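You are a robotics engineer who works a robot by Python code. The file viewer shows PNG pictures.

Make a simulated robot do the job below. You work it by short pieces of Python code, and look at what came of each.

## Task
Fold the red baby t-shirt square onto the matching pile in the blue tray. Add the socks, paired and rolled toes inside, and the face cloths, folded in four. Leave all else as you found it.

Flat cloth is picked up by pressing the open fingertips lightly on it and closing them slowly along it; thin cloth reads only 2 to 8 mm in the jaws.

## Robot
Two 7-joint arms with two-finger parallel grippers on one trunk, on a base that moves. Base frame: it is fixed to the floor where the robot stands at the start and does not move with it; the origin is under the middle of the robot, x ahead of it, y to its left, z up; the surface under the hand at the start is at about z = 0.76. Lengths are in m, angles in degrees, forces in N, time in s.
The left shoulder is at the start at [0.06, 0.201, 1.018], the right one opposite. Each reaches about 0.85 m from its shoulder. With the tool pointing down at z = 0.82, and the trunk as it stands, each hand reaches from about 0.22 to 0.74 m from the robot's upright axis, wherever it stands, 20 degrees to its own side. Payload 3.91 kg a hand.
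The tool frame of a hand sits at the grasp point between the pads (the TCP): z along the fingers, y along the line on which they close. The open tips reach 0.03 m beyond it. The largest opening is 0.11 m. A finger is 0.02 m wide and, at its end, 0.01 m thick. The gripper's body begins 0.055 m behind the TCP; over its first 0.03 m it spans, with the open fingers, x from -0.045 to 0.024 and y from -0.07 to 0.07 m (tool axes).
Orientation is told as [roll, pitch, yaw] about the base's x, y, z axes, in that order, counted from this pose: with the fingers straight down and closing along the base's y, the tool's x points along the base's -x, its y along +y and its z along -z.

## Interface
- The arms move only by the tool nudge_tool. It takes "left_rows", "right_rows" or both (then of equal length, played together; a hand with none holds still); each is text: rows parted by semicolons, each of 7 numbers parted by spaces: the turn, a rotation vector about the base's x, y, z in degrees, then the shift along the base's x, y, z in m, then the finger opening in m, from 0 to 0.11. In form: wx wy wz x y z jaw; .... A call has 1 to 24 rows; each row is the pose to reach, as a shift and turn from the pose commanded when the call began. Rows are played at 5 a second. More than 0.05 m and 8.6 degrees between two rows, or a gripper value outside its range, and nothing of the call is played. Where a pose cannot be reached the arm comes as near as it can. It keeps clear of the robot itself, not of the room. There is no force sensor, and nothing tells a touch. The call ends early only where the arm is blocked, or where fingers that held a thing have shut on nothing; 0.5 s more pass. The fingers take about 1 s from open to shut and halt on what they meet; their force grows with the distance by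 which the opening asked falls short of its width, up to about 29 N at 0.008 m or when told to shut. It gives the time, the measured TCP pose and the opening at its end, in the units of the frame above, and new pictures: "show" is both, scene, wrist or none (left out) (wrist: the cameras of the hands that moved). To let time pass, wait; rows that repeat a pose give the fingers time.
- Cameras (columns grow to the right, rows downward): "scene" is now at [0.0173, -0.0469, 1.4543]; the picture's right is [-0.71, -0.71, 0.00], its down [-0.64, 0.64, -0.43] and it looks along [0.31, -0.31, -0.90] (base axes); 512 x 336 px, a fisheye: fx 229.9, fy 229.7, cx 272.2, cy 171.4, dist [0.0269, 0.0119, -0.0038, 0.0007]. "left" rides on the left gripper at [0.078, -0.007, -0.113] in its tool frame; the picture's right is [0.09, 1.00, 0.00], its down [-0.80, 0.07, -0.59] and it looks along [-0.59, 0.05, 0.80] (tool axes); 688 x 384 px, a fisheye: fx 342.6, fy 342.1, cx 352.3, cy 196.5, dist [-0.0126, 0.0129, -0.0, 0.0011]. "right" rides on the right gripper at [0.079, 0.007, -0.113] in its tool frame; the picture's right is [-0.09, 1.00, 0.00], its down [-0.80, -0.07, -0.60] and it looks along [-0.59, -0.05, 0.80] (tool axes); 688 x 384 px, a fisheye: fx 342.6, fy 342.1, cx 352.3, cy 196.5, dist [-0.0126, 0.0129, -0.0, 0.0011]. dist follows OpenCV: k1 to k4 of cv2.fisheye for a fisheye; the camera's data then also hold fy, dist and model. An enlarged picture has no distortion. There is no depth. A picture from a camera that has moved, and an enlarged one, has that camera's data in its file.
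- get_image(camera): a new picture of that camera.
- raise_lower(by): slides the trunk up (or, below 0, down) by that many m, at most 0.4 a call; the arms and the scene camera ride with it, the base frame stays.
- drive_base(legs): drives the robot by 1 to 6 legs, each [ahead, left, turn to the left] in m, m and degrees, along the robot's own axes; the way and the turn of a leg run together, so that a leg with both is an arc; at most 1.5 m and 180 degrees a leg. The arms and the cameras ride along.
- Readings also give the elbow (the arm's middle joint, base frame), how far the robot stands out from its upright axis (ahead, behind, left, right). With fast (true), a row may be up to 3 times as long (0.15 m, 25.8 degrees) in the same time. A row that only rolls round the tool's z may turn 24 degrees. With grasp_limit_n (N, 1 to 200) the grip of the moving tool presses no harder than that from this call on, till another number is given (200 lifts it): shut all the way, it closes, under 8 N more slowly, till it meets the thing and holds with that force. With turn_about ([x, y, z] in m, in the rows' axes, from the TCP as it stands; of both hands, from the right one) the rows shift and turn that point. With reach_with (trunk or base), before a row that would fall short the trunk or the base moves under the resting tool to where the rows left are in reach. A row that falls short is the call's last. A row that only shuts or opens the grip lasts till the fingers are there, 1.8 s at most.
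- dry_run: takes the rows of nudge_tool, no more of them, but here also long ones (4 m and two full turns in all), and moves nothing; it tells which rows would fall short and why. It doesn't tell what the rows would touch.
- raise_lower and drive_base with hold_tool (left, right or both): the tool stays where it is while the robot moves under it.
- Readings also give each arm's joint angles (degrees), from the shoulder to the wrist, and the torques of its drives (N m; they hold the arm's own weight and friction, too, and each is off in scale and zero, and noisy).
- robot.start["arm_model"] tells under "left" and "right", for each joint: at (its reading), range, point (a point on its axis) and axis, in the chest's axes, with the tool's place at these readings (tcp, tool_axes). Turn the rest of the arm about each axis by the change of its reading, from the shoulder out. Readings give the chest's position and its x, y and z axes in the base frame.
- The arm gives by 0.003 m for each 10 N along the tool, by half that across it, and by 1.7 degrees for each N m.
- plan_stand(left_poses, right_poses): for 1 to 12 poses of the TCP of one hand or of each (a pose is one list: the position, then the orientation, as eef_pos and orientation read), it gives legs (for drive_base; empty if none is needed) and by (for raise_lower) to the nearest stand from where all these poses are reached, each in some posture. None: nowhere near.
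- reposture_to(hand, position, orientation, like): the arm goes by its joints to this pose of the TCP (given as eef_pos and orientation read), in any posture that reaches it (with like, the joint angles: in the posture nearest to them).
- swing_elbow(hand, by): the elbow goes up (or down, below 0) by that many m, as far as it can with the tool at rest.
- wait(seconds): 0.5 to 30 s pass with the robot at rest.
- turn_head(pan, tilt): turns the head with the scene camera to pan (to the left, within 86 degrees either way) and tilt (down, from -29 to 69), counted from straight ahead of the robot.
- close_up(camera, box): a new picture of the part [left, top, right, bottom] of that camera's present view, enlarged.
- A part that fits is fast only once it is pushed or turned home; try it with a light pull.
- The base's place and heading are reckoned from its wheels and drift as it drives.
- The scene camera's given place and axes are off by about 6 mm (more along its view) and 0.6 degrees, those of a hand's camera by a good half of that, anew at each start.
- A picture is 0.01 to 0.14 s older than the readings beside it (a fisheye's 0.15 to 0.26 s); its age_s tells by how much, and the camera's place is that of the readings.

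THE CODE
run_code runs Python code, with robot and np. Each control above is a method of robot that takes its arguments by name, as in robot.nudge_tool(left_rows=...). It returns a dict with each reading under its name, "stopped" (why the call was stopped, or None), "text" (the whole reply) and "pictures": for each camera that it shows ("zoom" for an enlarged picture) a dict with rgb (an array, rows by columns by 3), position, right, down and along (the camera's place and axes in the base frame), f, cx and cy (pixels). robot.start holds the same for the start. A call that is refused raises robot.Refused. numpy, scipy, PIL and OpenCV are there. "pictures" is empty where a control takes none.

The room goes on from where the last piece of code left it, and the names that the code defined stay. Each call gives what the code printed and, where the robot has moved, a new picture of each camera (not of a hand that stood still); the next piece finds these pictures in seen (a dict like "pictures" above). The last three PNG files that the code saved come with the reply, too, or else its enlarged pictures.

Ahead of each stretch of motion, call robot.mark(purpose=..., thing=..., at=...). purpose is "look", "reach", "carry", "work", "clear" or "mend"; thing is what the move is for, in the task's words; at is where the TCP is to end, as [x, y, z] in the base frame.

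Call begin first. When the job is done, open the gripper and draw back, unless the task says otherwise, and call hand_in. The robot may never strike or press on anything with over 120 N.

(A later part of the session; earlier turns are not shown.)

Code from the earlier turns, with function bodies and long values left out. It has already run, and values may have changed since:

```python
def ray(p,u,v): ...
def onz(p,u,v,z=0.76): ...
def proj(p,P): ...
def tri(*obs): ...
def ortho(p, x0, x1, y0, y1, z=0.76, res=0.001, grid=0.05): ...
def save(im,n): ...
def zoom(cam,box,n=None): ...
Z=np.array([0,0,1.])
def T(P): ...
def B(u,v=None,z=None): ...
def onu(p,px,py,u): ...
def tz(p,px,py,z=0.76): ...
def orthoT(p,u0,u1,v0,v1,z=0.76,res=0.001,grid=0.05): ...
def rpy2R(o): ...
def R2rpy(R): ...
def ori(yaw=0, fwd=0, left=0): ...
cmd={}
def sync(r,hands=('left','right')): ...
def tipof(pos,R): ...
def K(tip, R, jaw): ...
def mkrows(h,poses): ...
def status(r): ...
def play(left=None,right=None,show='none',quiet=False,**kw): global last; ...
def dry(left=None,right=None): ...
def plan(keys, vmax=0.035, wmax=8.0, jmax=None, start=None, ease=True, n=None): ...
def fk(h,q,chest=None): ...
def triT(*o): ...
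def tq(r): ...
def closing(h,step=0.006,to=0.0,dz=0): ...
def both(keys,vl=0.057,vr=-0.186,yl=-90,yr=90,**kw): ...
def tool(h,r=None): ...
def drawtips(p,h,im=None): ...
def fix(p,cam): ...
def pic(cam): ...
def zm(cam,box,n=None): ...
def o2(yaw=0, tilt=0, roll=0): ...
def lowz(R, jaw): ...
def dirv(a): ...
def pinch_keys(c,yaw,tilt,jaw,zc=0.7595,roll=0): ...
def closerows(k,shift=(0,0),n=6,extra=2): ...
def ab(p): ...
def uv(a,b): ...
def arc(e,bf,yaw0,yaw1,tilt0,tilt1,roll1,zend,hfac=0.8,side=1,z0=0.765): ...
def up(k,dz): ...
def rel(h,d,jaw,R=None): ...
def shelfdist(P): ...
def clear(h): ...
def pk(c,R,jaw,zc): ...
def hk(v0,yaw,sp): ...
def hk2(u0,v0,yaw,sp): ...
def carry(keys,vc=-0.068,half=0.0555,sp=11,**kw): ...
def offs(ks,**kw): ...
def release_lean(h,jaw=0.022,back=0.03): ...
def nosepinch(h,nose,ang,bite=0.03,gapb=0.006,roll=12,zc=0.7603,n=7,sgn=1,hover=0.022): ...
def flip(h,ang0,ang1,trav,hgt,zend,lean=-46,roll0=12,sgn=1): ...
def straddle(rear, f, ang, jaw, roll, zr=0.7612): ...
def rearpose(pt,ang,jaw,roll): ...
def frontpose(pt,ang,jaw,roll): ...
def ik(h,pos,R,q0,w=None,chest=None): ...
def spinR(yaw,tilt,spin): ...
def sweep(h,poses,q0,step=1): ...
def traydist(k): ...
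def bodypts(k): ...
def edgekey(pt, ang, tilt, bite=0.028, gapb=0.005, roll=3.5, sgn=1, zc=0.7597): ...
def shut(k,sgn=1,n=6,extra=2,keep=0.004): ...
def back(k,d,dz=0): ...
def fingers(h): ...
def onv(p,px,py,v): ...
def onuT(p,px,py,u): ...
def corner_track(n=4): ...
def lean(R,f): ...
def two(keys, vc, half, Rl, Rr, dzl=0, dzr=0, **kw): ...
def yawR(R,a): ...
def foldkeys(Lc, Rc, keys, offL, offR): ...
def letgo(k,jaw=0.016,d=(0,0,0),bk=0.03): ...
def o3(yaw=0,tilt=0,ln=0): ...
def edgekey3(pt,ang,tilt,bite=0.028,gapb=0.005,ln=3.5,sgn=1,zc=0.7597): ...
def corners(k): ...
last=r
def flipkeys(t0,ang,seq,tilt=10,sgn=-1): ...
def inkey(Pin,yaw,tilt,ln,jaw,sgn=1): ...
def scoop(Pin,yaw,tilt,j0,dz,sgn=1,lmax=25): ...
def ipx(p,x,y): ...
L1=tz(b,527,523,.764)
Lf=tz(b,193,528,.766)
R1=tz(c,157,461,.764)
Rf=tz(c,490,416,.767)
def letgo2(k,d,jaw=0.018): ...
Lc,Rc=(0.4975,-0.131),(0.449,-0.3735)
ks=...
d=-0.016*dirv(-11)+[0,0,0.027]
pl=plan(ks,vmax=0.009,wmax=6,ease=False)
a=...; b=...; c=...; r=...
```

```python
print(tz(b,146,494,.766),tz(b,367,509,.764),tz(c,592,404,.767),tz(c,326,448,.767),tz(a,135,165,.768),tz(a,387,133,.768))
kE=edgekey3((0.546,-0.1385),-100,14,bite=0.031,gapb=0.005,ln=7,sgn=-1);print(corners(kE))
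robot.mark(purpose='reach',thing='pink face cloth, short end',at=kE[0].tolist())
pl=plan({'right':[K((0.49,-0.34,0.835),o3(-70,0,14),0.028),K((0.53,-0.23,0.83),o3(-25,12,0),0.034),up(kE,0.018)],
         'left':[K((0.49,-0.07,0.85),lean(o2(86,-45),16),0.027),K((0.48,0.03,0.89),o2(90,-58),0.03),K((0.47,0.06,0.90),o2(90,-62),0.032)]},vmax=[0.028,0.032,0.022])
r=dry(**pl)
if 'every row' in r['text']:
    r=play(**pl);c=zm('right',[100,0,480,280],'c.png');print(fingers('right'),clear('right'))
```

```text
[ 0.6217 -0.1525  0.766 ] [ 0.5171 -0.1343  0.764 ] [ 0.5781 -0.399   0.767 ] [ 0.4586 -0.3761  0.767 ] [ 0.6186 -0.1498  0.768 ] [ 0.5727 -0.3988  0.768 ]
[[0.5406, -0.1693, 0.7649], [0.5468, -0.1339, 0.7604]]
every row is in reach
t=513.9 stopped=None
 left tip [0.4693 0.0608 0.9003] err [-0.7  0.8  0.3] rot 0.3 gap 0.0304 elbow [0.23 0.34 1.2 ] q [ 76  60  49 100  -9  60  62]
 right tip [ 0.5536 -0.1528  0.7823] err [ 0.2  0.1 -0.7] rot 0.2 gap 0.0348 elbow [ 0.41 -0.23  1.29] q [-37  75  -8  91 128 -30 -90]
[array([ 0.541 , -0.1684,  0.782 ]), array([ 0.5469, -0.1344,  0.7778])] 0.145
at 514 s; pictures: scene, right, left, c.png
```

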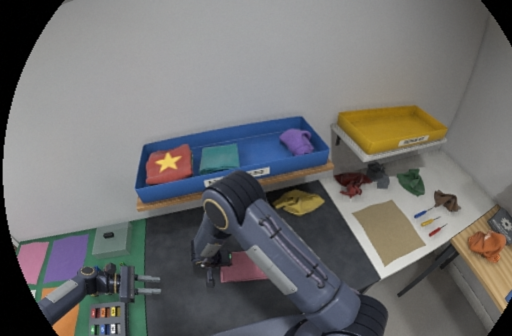

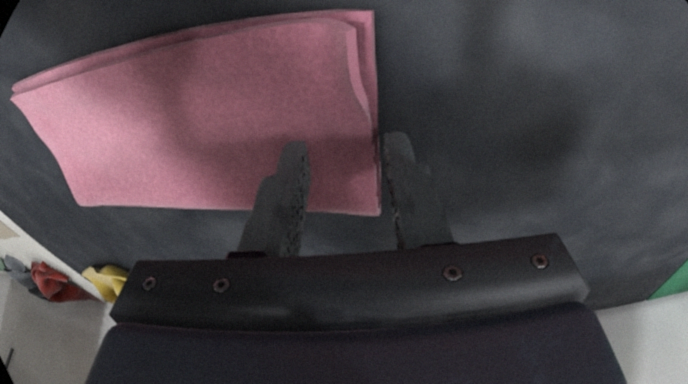

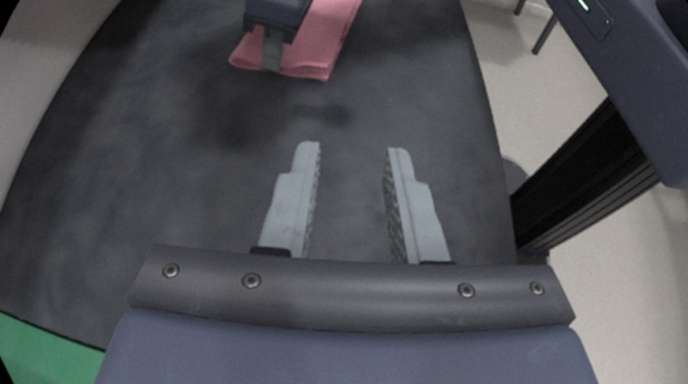

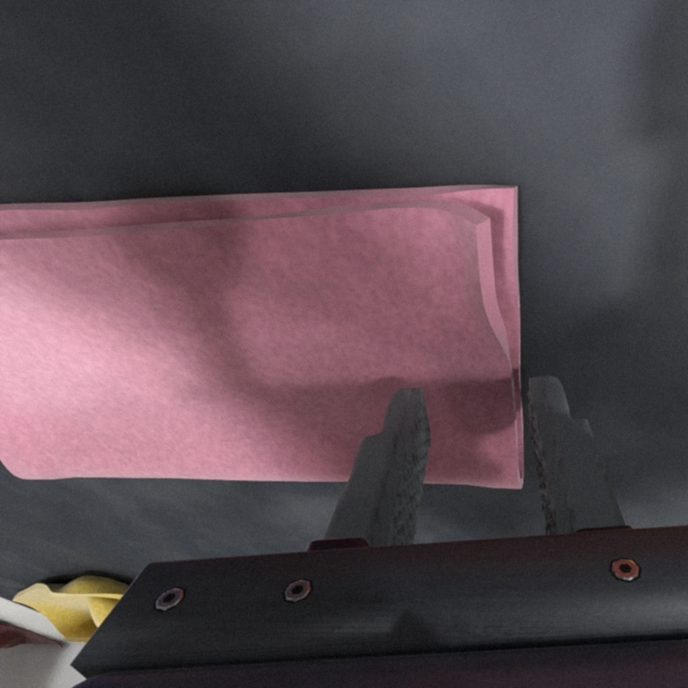

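```python
E=np.array([tz(c,*p_,.764) for p_ in ((517,188),(520,300),(522,400),(523,480))]);print(E.round(4))
vE=np.interp(0.549,E[:,0],E[:,1])
kE=edgekey3((0.546,vE+0.0005),-100,14,bite=0.031,gapb=0.0045,ln=7,sgn=-1);print(corners(kE))
r=play(right=plan({'right':[up(kE,0.008),kE]},vmax=[0.009,0.005],ease=False)['right']+shut(kE,sgn=-1,keep=0.006))
b=zm('right',[220,0,480,240],'b.png')
if last['right_finger_gap']>0.006:
    robot.mark(purpose='work',thing='pink face cloth: fold in four',at=B(0.515,-0.37,0.81).tolist())
    t0=tipof(*cmd['right'][:2])
    ks=flipkeys(t0,-100.5,[(0.008,0.028,0),(0.038,0.064,-12),(0.085,0.088,-26),(0.13,0.072,-42),(0.162,0.048,-53)],tilt=14)
    pl=plan({'right':ks},vmax=0.015);r=dry(**pl)
    if 'every row' in r['text']:
        r=play(**pl)
        c=zm('right',[140,0,540,290],'c.png');a=zm('scene',[232,228,302,298],'a.png')
```

```text
[[ 0.4939 -0.1272  0.764 ]
 [ 0.5266 -0.133   0.764 ]
 [ 0.57   -0.1409  0.764 ]
 [ 0.6223 -0.1507  0.764 ]]
[[0.5406, -0.1674, 0.7648], [0.5467, -0.1324, 0.7604]]
t=516.1 stopped=None
 left tip [0.4693 0.0609 0.9001] err [-0.7  0.9  0.1] rot 0.3 gap 0.0304 elbow [0.23 0.34 1.2 ] q [ 76  60  49 100  -9  60  62]
 right tip [ 0.5518 -0.1617  0.767 ] err [0.6 1.2 0.5] rot 0.2 gap 0.0068 elbow [ 0.42 -0.23  1.28] q [-36  77  -9  91 126 -28 -88]
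every row is in reach
t=519.8 stopped=None
 left tip [0.4694 0.0604 0.9002] err [-0.6  0.4  0.2] rot 0.3 gap 0.0304 elbow [0.23 0.34 1.2 ] q [ 76  60  49 100  -9  60  62]
 right tip [ 0.5216 -0.3225  0.809 ] err [-0.  -0.4  0.5] rot 0.2 gap 0.0068 elbow [ 0.46 -0.45  1.25] q [   4   67  -31  114  103   64 -102]
at 520 s; pictures: scene, right, b.png, c.png, a.png
```

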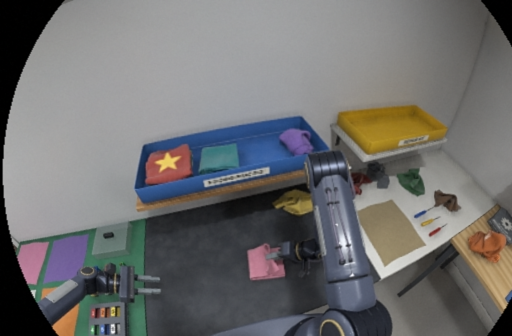

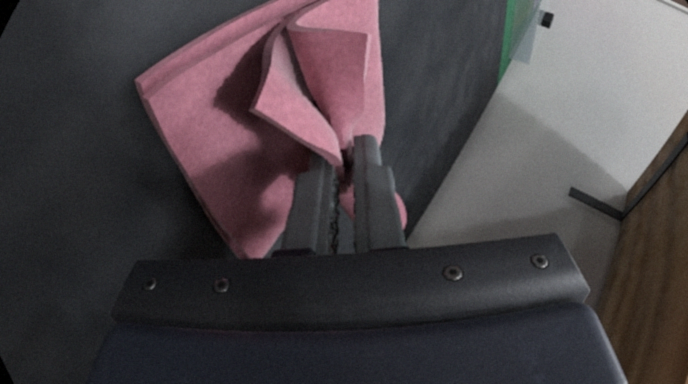

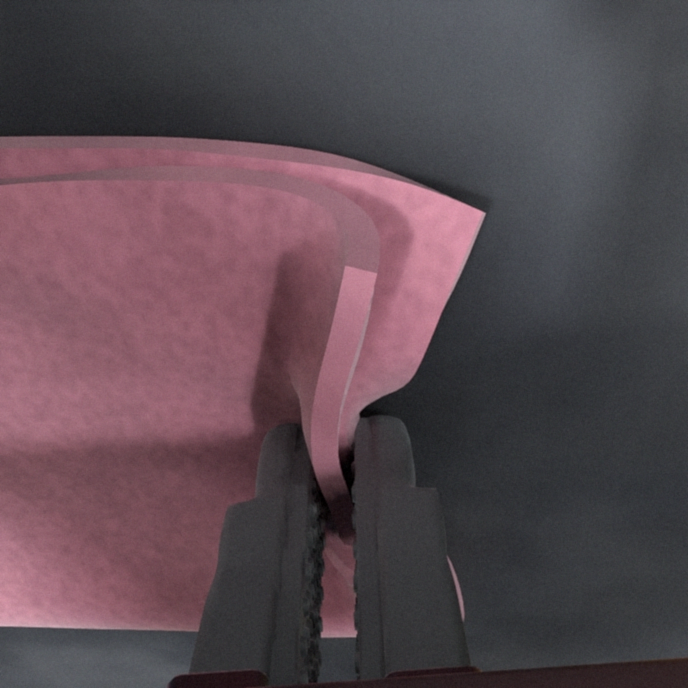

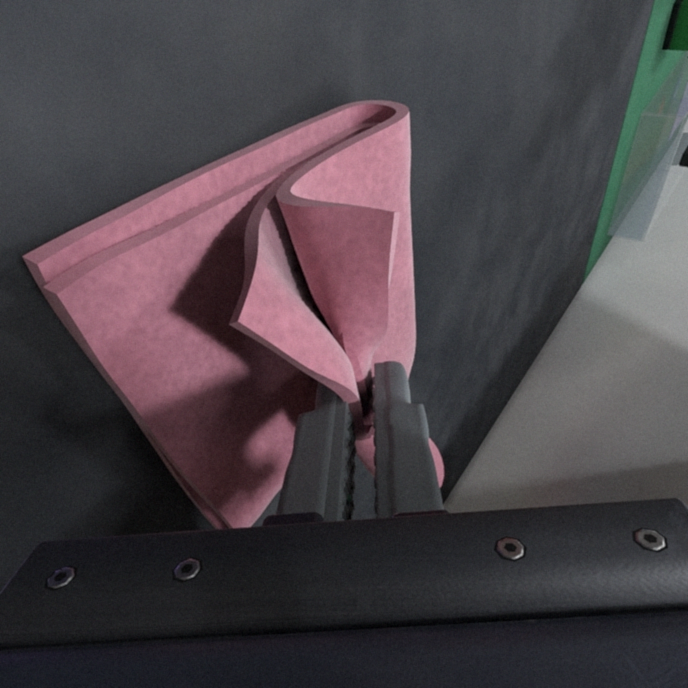

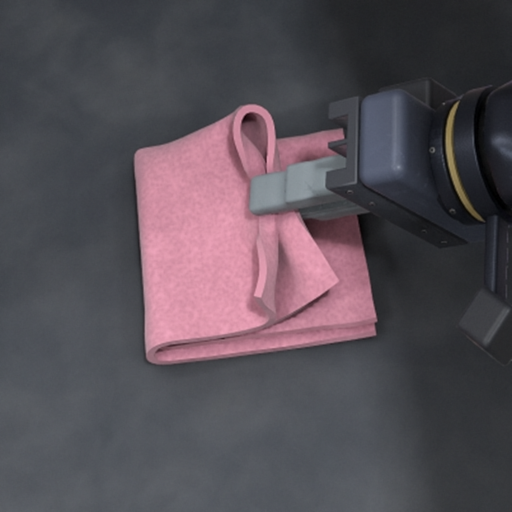

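```python
P={n:tz(a,*p_,z) for n,p_,z in (('Rb',(376,333),.764),('Rt',(377,319),.768),('Rf',(343,128),.769),('nose n',(146,354),.772),('nose f',(134,155),.774))}
for n in P: print(n,P[n].round(4))
print(np.linalg.norm(P['Rb']-P['nose n']),np.linalg.norm(P['Rf']-P['nose f']))
```

```text
Rb [ 0.4509 -0.3679  0.764 ]
Rt [ 0.4566 -0.3705  0.768 ]
Rf [ 0.5749 -0.3921  0.769 ]
nose n [ 0.4779 -0.2386  0.772 ]
nose f [ 0.596  -0.2602  0.774 ]
0.13226420481302442 0.1336783511191232
at 520 s; pictures: none, as the robot has not moved
```

```python
t1=tipof(*cmd['right'][:2]);f=dirv(-100.5);ya=-10.5
ks=[K(t1+0.013*f+[0.001,0,-0.0105],o3(ya,14,56),0),K(t1+0.023*f+[0.001,0,-0.0185],o3(ya,14,58),0)]
print([round(float(bodypts(k)[:,2].min()),3) for k in ks])
rows=plan({'right':ks},vmax=0.008,wmax=5,ease=False)['right']
rows+=letgo(rows[-1],jaw=0.02)[:2];t1=tipof(*rows[-1][:2])
rows+=plan({'right':[K(t1+0.008*f+[0,0,0.014],o3(ya,14,52),0.02),K(t1+0.018*f+[-0.003,0,0.04],o3(ya,15,32),0.032),K(t1+0.018*f+[-0.008,0,0.035],o3(ya,15,16),0.044)]},start={'right':rows[-1]},vmax=[0.007,0.014,0.014],ease=False)['right']
r=dry(right=rows)
if 'every row' in r['text']:
    r=play(right=rows)
    c=zm('right',[200,0,570,270],'c.png');a=zm('scene',[236,228,306,298],'a.png')
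```

```text
[0.783, 0.771]
every row is in reach
t=523.1 stopped=None
 left tip [0.4695 0.0607 0.9001] err [-0.6  0.7  0.1] rot 0.3 gap 0.0304 elbow [0.23 0.34 1.2 ] q [ 76  60  49 100  -9  60  62]
 right tip [ 0.5078 -0.3588  0.8318] err [-0.2 -0.4 -0. ] rot 0.2 gap 0.0438 elbow [ 0.41 -0.33  1.35] q [ -26   58  -42  126  118   30 -102]
at 523 s; pictures: scene, right, c.png, a.png
```

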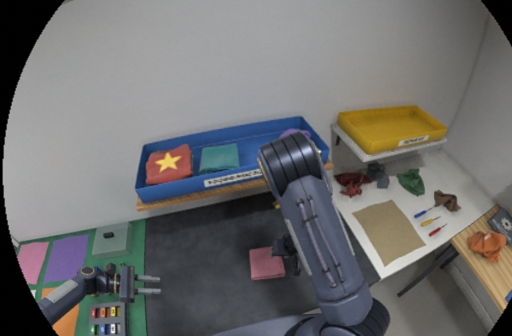

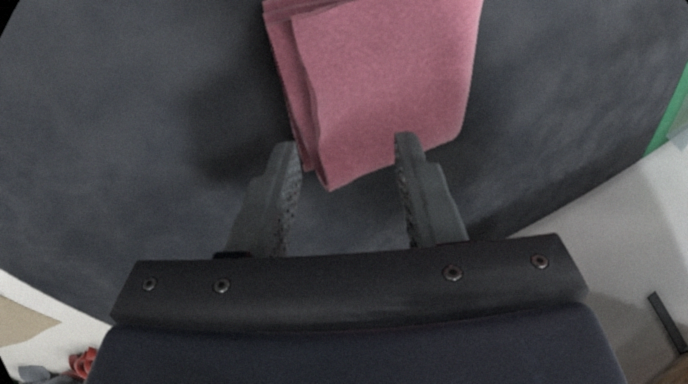

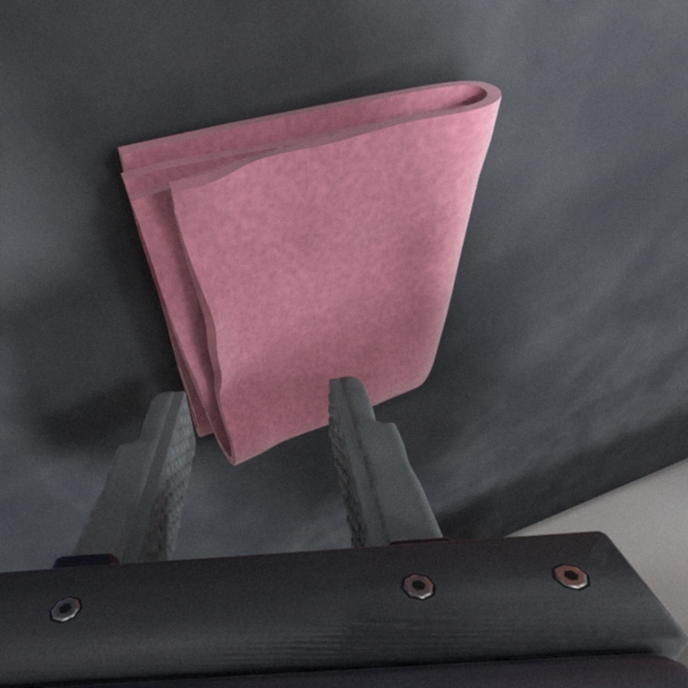

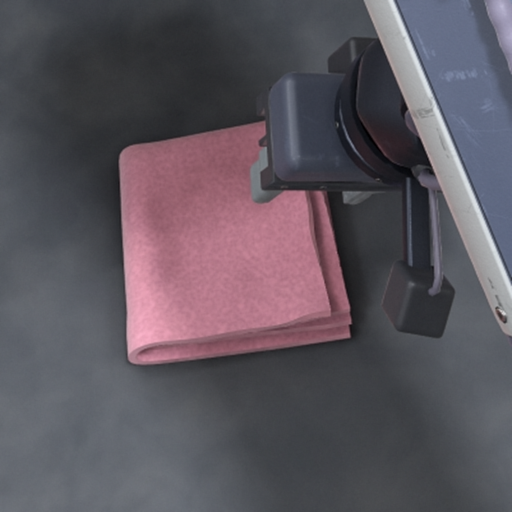

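```python
import inspect
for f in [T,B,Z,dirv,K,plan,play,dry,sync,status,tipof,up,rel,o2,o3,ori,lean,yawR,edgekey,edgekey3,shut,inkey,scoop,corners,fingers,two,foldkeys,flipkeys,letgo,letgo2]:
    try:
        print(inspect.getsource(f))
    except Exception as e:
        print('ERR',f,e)
```

```text
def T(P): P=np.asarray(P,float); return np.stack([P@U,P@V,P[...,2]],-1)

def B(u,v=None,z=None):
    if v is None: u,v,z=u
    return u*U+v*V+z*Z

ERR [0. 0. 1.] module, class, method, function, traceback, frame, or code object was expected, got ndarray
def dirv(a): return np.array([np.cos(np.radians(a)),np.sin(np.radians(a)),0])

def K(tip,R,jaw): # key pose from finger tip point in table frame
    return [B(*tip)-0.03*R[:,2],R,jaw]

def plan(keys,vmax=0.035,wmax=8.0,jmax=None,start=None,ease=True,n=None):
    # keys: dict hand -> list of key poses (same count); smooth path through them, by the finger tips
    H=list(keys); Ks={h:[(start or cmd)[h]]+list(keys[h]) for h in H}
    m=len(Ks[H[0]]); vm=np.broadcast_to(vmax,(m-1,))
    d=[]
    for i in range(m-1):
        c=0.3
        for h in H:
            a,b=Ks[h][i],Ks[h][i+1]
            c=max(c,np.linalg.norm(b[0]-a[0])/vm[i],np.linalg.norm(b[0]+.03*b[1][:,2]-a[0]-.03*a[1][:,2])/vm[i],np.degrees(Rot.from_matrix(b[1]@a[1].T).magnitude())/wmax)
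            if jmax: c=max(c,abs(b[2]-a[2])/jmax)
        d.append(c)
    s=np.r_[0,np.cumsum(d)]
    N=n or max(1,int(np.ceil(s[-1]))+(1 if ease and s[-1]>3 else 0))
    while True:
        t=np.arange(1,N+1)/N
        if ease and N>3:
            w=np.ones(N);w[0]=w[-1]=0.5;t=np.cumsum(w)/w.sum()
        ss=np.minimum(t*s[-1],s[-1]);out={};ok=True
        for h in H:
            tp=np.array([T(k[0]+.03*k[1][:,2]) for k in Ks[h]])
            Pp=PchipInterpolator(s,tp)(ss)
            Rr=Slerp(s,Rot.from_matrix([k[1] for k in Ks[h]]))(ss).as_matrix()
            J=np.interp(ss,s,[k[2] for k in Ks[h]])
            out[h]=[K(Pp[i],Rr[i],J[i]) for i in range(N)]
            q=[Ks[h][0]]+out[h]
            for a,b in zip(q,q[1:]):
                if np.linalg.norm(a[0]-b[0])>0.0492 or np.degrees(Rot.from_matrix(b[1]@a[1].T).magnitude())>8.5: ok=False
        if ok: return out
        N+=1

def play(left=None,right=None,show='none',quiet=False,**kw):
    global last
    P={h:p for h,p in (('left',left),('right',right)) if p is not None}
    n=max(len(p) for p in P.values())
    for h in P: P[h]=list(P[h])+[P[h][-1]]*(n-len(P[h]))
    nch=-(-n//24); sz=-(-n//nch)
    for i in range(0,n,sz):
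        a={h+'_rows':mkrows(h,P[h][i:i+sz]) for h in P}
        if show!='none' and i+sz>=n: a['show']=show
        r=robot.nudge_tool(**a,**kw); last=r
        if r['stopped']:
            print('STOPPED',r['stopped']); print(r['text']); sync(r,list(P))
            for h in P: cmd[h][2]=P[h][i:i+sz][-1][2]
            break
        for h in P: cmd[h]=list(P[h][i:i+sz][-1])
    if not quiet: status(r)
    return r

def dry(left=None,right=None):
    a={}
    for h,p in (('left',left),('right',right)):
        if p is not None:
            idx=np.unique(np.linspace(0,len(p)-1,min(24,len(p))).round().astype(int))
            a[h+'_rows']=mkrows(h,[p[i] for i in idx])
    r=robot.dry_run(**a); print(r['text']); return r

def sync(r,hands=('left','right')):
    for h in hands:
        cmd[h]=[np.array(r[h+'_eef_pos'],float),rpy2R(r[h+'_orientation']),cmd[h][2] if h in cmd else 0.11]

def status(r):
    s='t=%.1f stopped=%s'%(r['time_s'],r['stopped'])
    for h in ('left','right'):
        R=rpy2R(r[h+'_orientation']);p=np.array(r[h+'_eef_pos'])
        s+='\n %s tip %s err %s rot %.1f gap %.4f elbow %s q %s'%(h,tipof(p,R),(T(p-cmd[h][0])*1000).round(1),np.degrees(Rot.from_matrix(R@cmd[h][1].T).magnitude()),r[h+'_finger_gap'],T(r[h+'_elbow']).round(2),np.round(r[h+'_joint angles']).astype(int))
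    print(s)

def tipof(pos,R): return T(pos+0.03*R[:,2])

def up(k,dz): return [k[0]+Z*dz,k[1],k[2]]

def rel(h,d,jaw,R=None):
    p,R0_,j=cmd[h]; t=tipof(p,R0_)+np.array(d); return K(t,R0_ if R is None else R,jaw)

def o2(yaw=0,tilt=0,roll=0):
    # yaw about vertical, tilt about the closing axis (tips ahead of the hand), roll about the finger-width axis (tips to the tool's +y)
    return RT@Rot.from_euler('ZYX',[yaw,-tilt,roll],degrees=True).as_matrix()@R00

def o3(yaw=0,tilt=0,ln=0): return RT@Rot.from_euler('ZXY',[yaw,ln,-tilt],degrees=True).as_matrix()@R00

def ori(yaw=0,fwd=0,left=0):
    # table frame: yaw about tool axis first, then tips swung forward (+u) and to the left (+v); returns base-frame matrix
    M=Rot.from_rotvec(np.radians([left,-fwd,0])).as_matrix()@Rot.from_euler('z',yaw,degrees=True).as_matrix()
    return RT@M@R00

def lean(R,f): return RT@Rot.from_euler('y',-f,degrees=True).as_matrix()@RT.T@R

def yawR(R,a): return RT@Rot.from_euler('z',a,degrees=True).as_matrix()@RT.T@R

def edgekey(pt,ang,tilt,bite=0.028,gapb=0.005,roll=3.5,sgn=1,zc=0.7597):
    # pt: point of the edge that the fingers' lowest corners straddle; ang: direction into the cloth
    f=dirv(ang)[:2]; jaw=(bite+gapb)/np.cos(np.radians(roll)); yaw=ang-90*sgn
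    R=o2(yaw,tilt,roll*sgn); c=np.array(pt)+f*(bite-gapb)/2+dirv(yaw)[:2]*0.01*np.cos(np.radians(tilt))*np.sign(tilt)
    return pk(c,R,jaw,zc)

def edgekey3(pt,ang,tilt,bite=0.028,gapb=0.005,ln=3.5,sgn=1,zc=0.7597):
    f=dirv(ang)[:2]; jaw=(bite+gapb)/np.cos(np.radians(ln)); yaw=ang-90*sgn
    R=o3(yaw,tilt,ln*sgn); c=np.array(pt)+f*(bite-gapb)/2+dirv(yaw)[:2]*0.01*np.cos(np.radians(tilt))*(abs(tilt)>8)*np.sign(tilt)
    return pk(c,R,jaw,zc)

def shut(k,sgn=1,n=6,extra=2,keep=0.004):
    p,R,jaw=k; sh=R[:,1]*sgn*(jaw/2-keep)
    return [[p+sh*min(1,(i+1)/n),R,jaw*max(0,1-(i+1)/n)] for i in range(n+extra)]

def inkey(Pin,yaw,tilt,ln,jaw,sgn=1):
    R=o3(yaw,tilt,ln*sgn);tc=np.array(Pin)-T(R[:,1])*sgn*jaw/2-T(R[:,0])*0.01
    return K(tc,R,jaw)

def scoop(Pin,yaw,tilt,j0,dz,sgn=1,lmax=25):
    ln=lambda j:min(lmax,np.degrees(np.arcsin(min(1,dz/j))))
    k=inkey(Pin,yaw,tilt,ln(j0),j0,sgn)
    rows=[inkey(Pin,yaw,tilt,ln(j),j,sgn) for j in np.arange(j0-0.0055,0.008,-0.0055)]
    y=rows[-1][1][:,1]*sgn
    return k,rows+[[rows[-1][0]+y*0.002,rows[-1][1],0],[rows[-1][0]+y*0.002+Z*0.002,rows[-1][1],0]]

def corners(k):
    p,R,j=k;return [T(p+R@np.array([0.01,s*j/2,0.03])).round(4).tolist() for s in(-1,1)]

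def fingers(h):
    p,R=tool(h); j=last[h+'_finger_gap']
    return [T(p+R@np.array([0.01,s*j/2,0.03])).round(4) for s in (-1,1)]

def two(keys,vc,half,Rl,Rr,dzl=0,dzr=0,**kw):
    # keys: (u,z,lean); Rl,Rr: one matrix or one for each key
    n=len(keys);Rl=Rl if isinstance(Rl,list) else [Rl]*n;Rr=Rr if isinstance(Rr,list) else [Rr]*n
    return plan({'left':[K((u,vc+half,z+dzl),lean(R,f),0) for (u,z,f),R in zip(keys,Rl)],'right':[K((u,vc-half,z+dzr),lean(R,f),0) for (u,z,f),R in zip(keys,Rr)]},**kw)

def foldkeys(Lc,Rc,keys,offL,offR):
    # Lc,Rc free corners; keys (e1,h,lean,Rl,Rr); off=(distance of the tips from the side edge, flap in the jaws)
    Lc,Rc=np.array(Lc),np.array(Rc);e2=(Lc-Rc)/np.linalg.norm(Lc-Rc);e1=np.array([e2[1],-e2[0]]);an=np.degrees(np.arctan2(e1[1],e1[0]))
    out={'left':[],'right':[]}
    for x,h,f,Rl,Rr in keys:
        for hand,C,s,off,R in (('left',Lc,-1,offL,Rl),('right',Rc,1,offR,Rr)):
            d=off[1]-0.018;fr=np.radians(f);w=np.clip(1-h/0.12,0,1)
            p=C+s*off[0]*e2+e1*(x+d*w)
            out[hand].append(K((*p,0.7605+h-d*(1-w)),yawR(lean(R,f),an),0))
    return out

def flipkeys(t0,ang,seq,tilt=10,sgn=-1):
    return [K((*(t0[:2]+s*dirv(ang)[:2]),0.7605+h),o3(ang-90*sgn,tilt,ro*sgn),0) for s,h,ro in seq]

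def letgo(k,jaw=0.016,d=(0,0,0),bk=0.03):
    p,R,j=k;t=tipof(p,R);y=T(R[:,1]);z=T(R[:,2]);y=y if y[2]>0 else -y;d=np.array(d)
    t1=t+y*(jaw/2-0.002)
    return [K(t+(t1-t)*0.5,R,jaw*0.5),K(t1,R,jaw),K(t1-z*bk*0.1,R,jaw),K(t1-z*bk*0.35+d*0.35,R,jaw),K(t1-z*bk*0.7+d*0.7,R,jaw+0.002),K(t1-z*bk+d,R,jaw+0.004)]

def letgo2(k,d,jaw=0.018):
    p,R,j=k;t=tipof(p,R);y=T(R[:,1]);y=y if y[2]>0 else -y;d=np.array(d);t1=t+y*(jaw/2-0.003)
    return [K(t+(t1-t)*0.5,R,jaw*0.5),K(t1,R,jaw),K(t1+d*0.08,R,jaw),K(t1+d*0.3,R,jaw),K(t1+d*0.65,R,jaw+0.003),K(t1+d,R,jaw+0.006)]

at 523 s; pictures: none, as the robot has not moved
```

```python
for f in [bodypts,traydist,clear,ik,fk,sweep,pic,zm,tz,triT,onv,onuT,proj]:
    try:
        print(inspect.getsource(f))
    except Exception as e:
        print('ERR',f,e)
status()
```

```text
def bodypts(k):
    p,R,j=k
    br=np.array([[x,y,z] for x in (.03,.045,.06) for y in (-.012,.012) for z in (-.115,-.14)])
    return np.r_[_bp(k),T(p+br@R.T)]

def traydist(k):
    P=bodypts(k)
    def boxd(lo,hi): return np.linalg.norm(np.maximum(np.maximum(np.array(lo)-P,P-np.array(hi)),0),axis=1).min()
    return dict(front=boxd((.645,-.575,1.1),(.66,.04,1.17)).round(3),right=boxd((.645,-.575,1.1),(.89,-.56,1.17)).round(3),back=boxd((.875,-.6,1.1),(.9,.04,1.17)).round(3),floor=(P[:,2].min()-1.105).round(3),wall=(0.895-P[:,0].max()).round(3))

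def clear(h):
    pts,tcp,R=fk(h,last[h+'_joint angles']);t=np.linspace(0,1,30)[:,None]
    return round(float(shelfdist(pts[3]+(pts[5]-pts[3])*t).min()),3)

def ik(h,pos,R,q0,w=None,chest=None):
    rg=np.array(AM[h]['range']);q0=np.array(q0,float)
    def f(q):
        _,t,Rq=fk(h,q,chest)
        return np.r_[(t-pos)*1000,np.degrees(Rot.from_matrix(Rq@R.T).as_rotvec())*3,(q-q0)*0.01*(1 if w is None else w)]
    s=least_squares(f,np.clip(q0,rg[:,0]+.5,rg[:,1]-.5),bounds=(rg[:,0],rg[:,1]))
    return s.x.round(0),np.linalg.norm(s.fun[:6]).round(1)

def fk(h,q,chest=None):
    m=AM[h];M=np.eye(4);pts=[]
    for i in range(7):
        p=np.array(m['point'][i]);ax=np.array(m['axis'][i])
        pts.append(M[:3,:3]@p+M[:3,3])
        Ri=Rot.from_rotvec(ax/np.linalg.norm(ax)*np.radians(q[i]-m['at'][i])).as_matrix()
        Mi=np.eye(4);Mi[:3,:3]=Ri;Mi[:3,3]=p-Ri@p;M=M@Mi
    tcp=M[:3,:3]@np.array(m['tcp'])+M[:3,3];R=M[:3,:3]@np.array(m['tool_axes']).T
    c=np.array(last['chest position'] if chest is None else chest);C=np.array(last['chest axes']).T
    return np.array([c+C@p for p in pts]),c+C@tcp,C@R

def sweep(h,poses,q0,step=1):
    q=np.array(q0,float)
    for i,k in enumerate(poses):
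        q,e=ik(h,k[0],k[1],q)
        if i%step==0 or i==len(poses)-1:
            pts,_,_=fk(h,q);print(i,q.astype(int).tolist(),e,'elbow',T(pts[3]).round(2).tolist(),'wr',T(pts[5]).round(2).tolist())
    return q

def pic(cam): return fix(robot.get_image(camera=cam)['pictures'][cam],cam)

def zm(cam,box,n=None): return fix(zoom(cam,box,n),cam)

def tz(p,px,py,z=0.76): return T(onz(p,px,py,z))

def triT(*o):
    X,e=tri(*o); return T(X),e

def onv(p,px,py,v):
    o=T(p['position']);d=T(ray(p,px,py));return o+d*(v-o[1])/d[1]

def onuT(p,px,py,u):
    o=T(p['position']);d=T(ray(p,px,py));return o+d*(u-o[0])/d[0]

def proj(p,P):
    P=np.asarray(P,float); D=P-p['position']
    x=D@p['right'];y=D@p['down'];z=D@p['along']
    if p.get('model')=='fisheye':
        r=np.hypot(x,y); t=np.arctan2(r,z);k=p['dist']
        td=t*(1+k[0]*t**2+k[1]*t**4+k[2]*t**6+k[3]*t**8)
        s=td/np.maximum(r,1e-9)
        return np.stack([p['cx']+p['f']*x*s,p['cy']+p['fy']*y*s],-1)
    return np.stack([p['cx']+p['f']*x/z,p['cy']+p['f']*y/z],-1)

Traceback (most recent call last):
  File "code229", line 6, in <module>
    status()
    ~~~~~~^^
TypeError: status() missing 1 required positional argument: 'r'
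at 523 s; pictures: none, as the robot has not moved
```

```python
status(last)
s=pic('scene')
a=zm('scene',[200,215,305,320],'a.png')
t=zm('scene',[135,115,335,205],'t.png')
rr=pic('right')
from PIL import Image
Image.fromarray(rr['rgb']).save('rr.png')
```

```text
t=523.1 stopped=None
 left tip [0.4695 0.0607 0.9001] err [-0.6  0.7  0.1] rot 0.3 gap 0.0304 elbow [0.23 0.34 1.2 ] q [ 76  60  49 100  -9  60  62]
 right tip [ 0.5078 -0.3588  0.8318] err [-0.2 -0.4 -0. ] rot 0.2 gap 0.0438 elbow [ 0.41 -0.33  1.35] q [ -26   58  -42  126  118   30 -102]
at 523 s; pictures: a.png, t.png, rr.png
```

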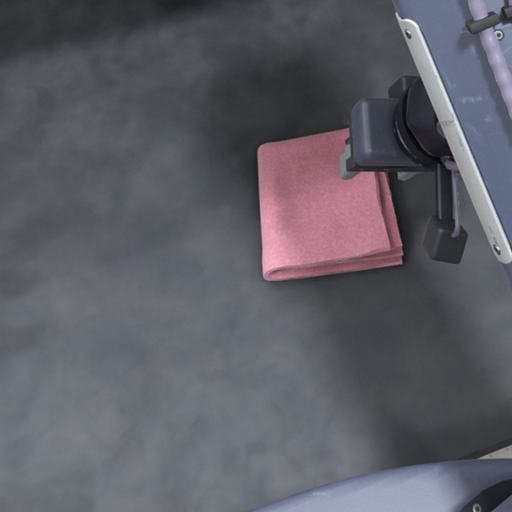

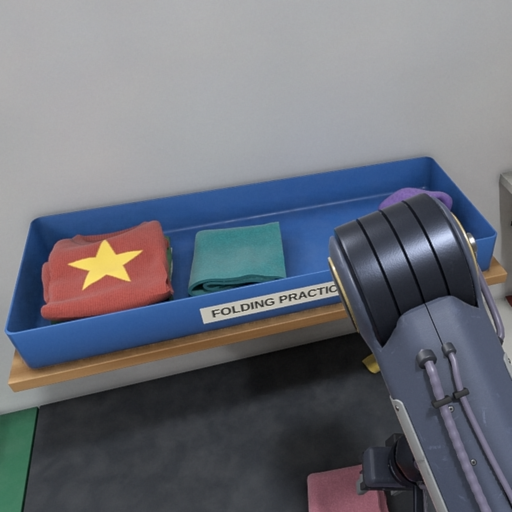

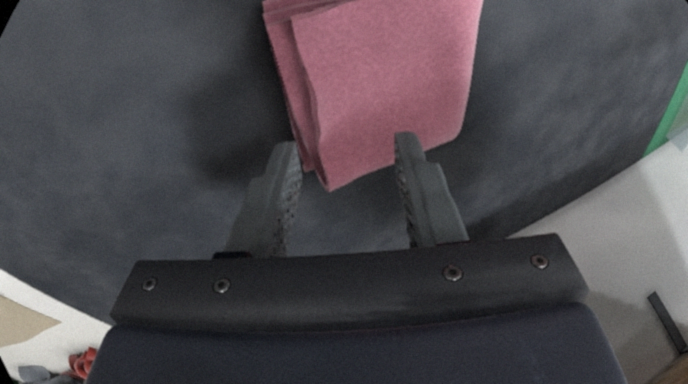

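```python
c=zm('right',[250,0,490,200],'c.png')
for px in [(264,3),(303,170),(329,191),(292,17),(462,133),(482,3)]:
    print(px,[tz(rr,*px,z).round(4).tolist() for z in (0.762,0.773)])
for px in [(403,264),(402,254),(390,249),(262,276),(258,147)]:
    print(px,[tz(a,*px,z).round(4).tolist() for z in (0.762,0.773)])
k,rows=scoop((0.51,-0.335,0.7692),-10.5,15,0.052,0.0093)
print(corners(k)); print([corners(r) for r in rows])
```

```text
(264, 3) [[0.4469, -0.3671, 0.762], [0.4436, -0.3667, 0.773]]
(303, 170) [[0.5757, -0.3935, 0.762], [0.5648, -0.3915, 0.773]]
(329, 191) [[0.6108, -0.3837, 0.762], [0.5977, -0.3823, 0.773]]
(292, 17) [[0.4613, -0.3564, 0.762], [0.4572, -0.3566, 0.773]]
(462, 133) [[0.6082, -0.2591, 0.762], [0.5953, -0.2652, 0.773]]
(482, 3) [[0.4928, -0.2365, 0.762], [0.4868, -0.2438, 0.773]]
(403, 264) [[0.4491, -0.3688, 0.762], [0.4451, -0.3668, 0.773]]
(402, 254) [[0.4577, -0.3711, 0.762], [0.4537, -0.3691, 0.773]]
(390, 249) [[0.4655, -0.3621, 0.762], [0.4613, -0.3602, 0.773]]
(262, 276) [[0.4793, -0.2431, 0.762], [0.475, -0.2427, 0.773]]
(258, 147) [[0.6025, -0.2699, 0.762], [0.5966, -0.2692, 0.773]]
[[0.5007, -0.3853, 0.7599], [0.51, -0.335, 0.7692]]
[[[0.5017, -0.3798, 0.7599], [0.51, -0.335, 0.7692]], [[0.5027, -0.3743, 0.7599], [0.51, -0.335, 0.7692]], [[0.5038, -0.3687, 0.7599], [0.51, -0.335, 0.7692]], [[0.5048, -0.363, 0.7599], [0.51, -0.335, 0.7692]], [[0.5059, -0.3573, 0.7599], [0.51, -0.335, 0.7692]], [[0.5069, -0.3519, 0.7612], [0.51, -0.335, 0.7692]], [[0.5078, -0.347, 0.7635], [0.51, -0.335, 0.7692]], [[0.5092, -0.3392, 0.7672], [0.5092, -0.3392, 0.7672]], [[0.5092, -0.3392, 0.7692], [0.5092, -0.3392, 0.7692]]]
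at 523 s; pictures: c.png
```

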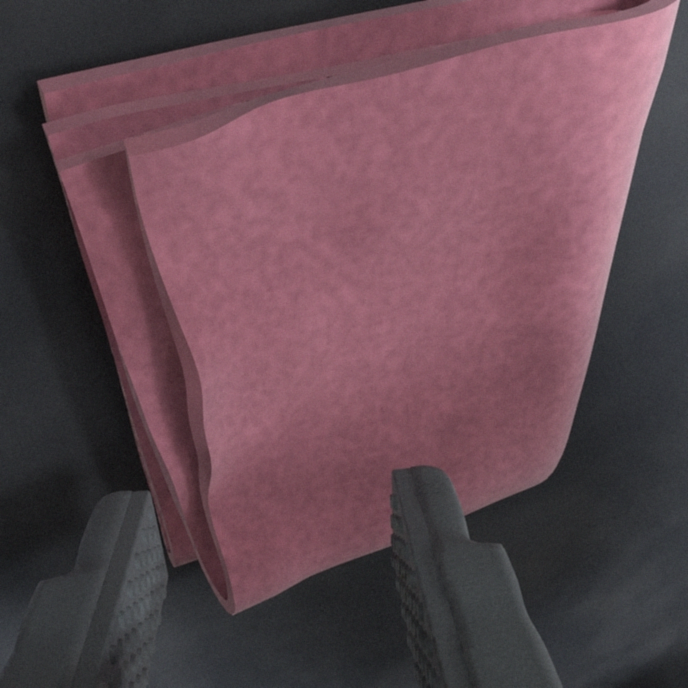

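```python
for px in [(38,82),(70,230),(100,330),(130,420)]:
    print(px,tz(c,*px,0.762).round(4))
for px in [(127,142),(150,260),(185,370),(200,470)]:
    print(px,tz(c,*px,0.773).round(4))
k,rows=scoop((0.510,-0.3365,0.7692),-10.5,15,0.052,0.0093)
P=plan({'right':[up(k,0.026),k]},vmax=[0.02,0.011])['right']
r=dry(right=P+rows)
if 'every row' in r['text']:
    robot.mark(purpose='reach',thing='pink face cloth, folded in four',at=k[0].tolist())
    kl=rows[-1]
    play(right=P+rows+[up(kl,0.008),up(kl,0.02),up(kl,0.03)])
    a=zm('scene',[200,215,305,320],'a.png'); c=zm('right',[250,0,490,200],'c.png')
```

```text
(38, 82) [ 0.4459 -0.3675  0.762 ]
(70, 230) [ 0.4727 -0.3746  0.762 ]
(100, 330) [ 0.4962 -0.3789  0.762 ]
(130, 420) [ 0.5225 -0.3829  0.762 ]
(127, 142) [ 0.4573 -0.3564  0.773 ]
(150, 260) [ 0.4801 -0.3613  0.773 ]
(185, 370) [ 0.508  -0.3641  0.773 ]
(200, 470) [ 0.538  -0.3714  0.773 ]
every row is in reach
t=527.2 stopped=None
 left tip [0.4694 0.0609 0.9002] err [-0.6  0.9  0.2] rot 0.3 gap 0.0304 elbow [0.23 0.34 1.2 ] q [ 76  60  49 100  -9  60  62]
 right tip [ 0.5182 -0.3438  0.8012] err [-0.2 -0.2 -0.3] rot 0.2 gap 0.0112 elbow [ 0.44 -0.34  1.31] q [ -19   65  -41  121  118   42 -103]
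at 527 s; pictures: scene, right, a.png, c.png
```

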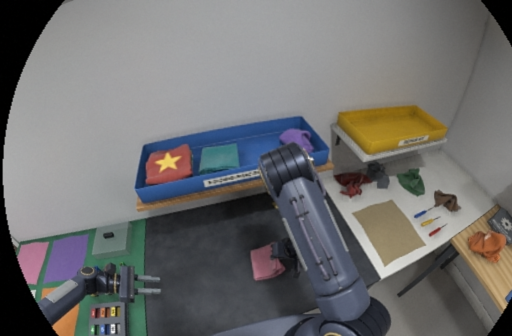

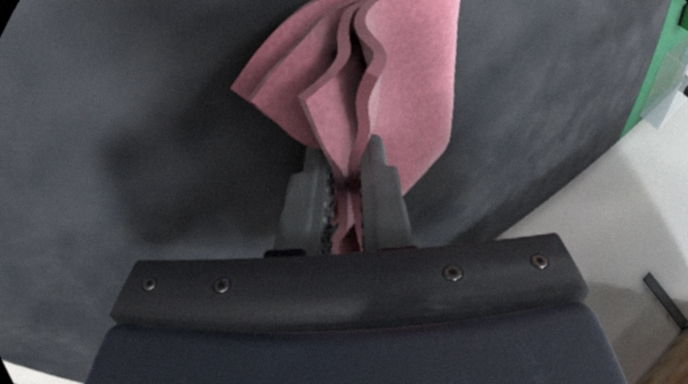

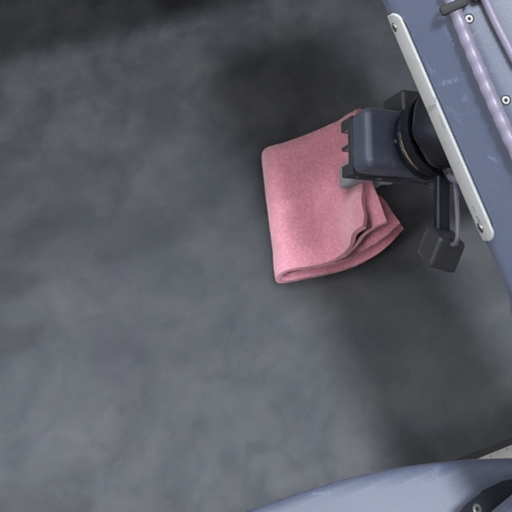

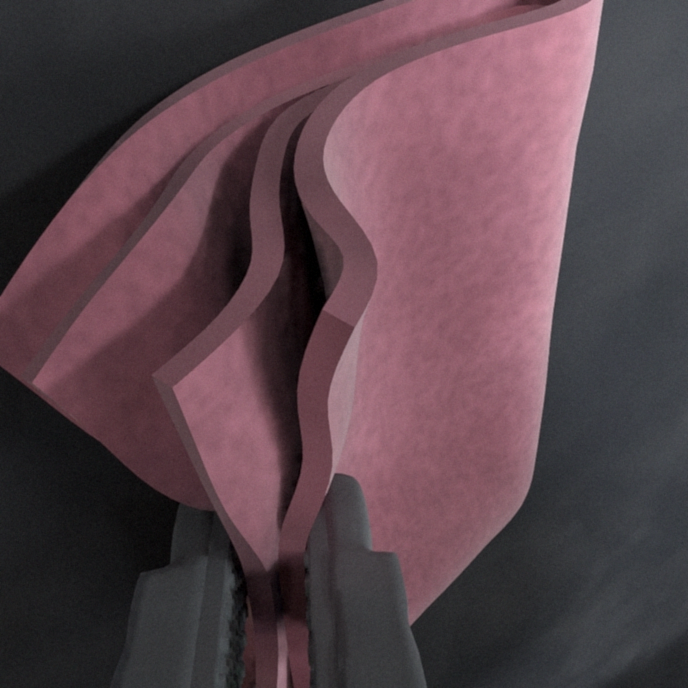

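```python
rr=pic('right')
print(triT((a,403,228),(rr,232,90)))
print(triT((a,388,219),(rr,300,97)))
c2=zm('right',[280,110,420,260],'c2.png')
a2=zm('scene',[255,228,295,285],'a2.png')
```

```text
(array([ 0.4729, -0.3763,  0.7773]), [0.0016, 0.0016])
(array([ 0.465 , -0.3564,  0.8222]), [0.0035, 0.0035])
at 527 s; pictures: c2.png, a2.png
```

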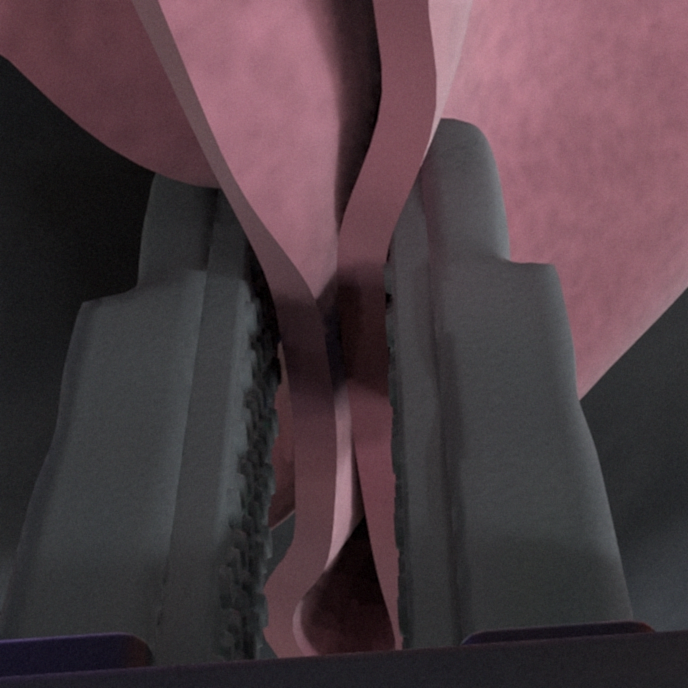

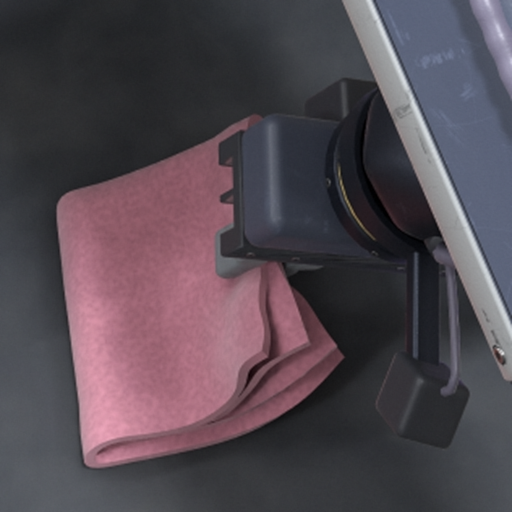

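```python
P=plan({'right':[K((0.516,-0.335,0.85),o3(-10,15,22),0),K((0.512,-0.33,0.91),o3(-9,15,20),0)]},vmax=[0.018,0.022])['right']
r=dry(right=P)
if 'every row' in r['text']:
    robot.mark(purpose='carry',thing='pink face cloth to the blue tray',at=B(0.758,-0.41,1.15).tolist())
    play(right=P)
    a=zm('scene',[235,205,305,285],'a.png'); c=zm('right',[220,0,480,260],'c.png')
    l=pic('left'); pp=proj(l,B(0.515,-0.32,0.85)); print(pp)
    x,y=pp.round().astype(int); lz=zm('left',[max(0,x-70),max(0,y-70),x+70,max(0,y-70)+140],'l.png')
```

```text
every row is in reach
t=529.2 stopped=None
 left tip [0.4695 0.0608 0.9001] err [-0.5  0.8  0.1] rot 0.3 gap 0.0304 elbow [0.23 0.34 1.2 ] q [ 76  60  49 100  -9  60  62]
 right tip [ 0.5124 -0.3304  0.9105] err [ 0.4 -0.5  0.5] rot 0.3 gap 0.0112 elbow [ 0.34 -0.36  1.42] q [-33  42 -44 128  91  25 -77]
[328.5332 -57.0443]
at 530 s; pictures: scene, right, a.png, c.png, l.png
```

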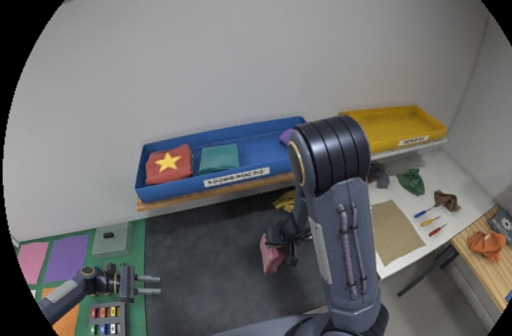

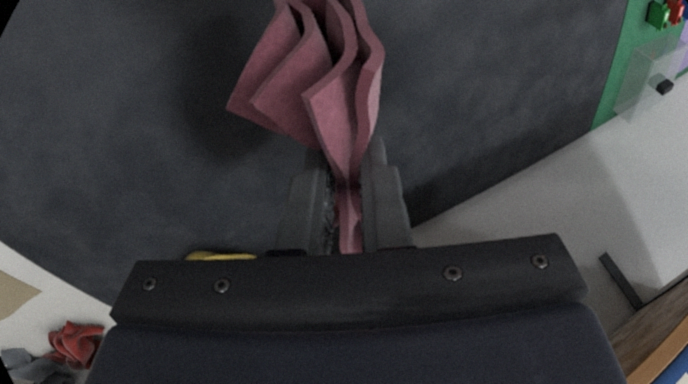

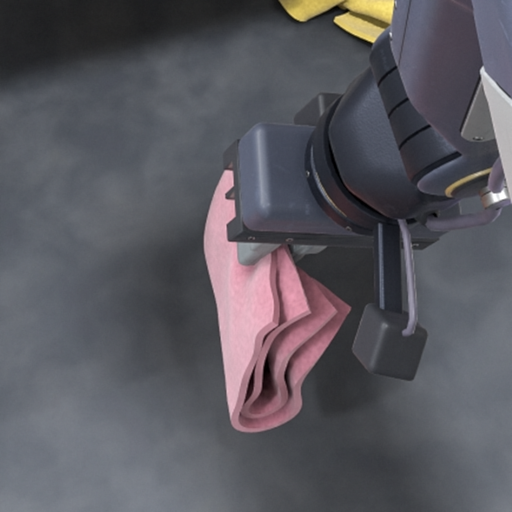

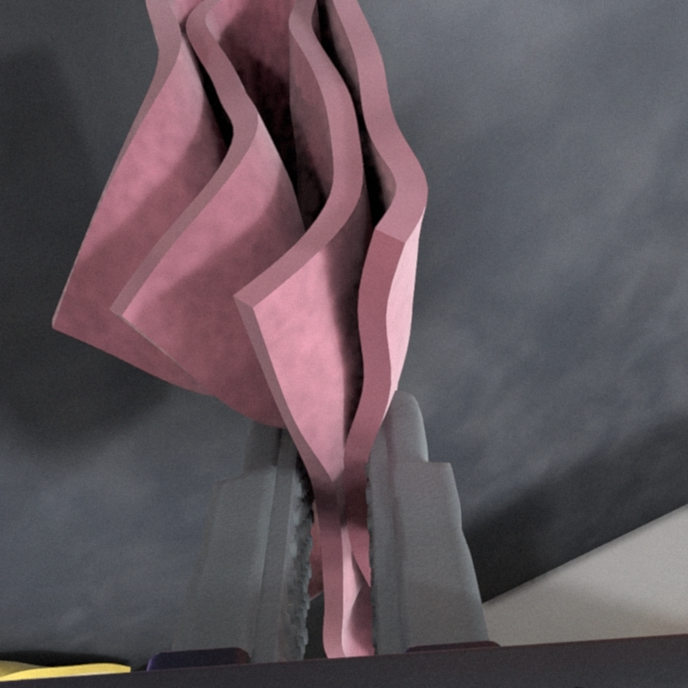

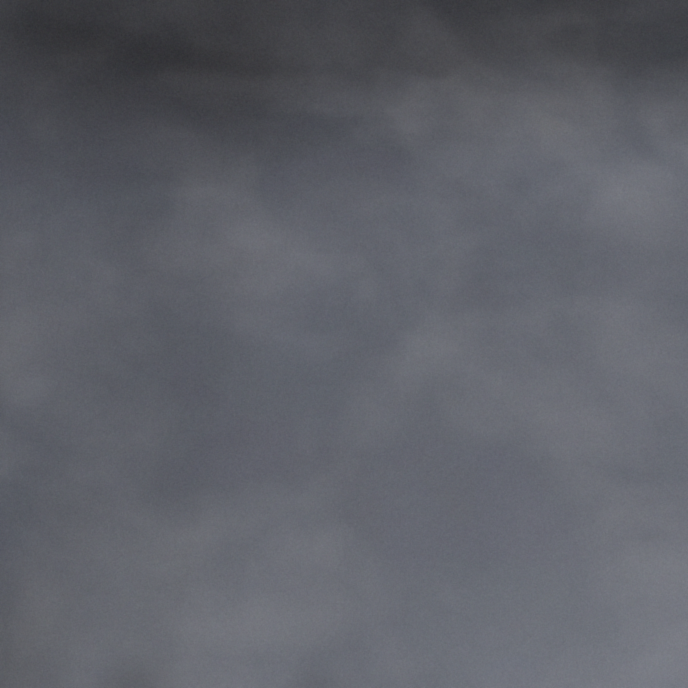

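```python
print('c1',triT((a,350,308),(c,53,328)))
print('c2',triT((a,340,312),(c,115,315)))
print('c3',triT((a,310,314),(c,240,300)))
print('c4',triT((a,276,324),(c,390,236)))
print(fingers('right'))
print('nose on u=.48',onuT(a,255,431,0.48),onuT(a,255,431,0.47))
t=zm('scene',[190,115,320,185],'t.png')
t2=zm('scene',[190,135,250,185],'t2.png')
a2=zm('scene',[255,230,290,280],'a2.png')
```

```text
c1 (array([ 0.4765, -0.3728,  0.8877]), [0.0006, 0.0006])
c2 (array([ 0.4587, -0.3579,  0.9232]), [0.0018, 0.0018])
c3 (array([ 0.4571, -0.3404,  0.935 ]), [0.0014, 0.0014])
c4 (array([ 0.4532, -0.3202,  0.9426]), [0.0019, 0.0019])
[array([ 0.5021, -0.3332,  0.9061]), array([ 0.5038, -0.3228,  0.91  ])]
nose on u=.48 [ 0.48   -0.3163  0.7555] [ 0.47   -0.3132  0.7809]
at 531 s; pictures: t.png, t2.png, a2.png
```

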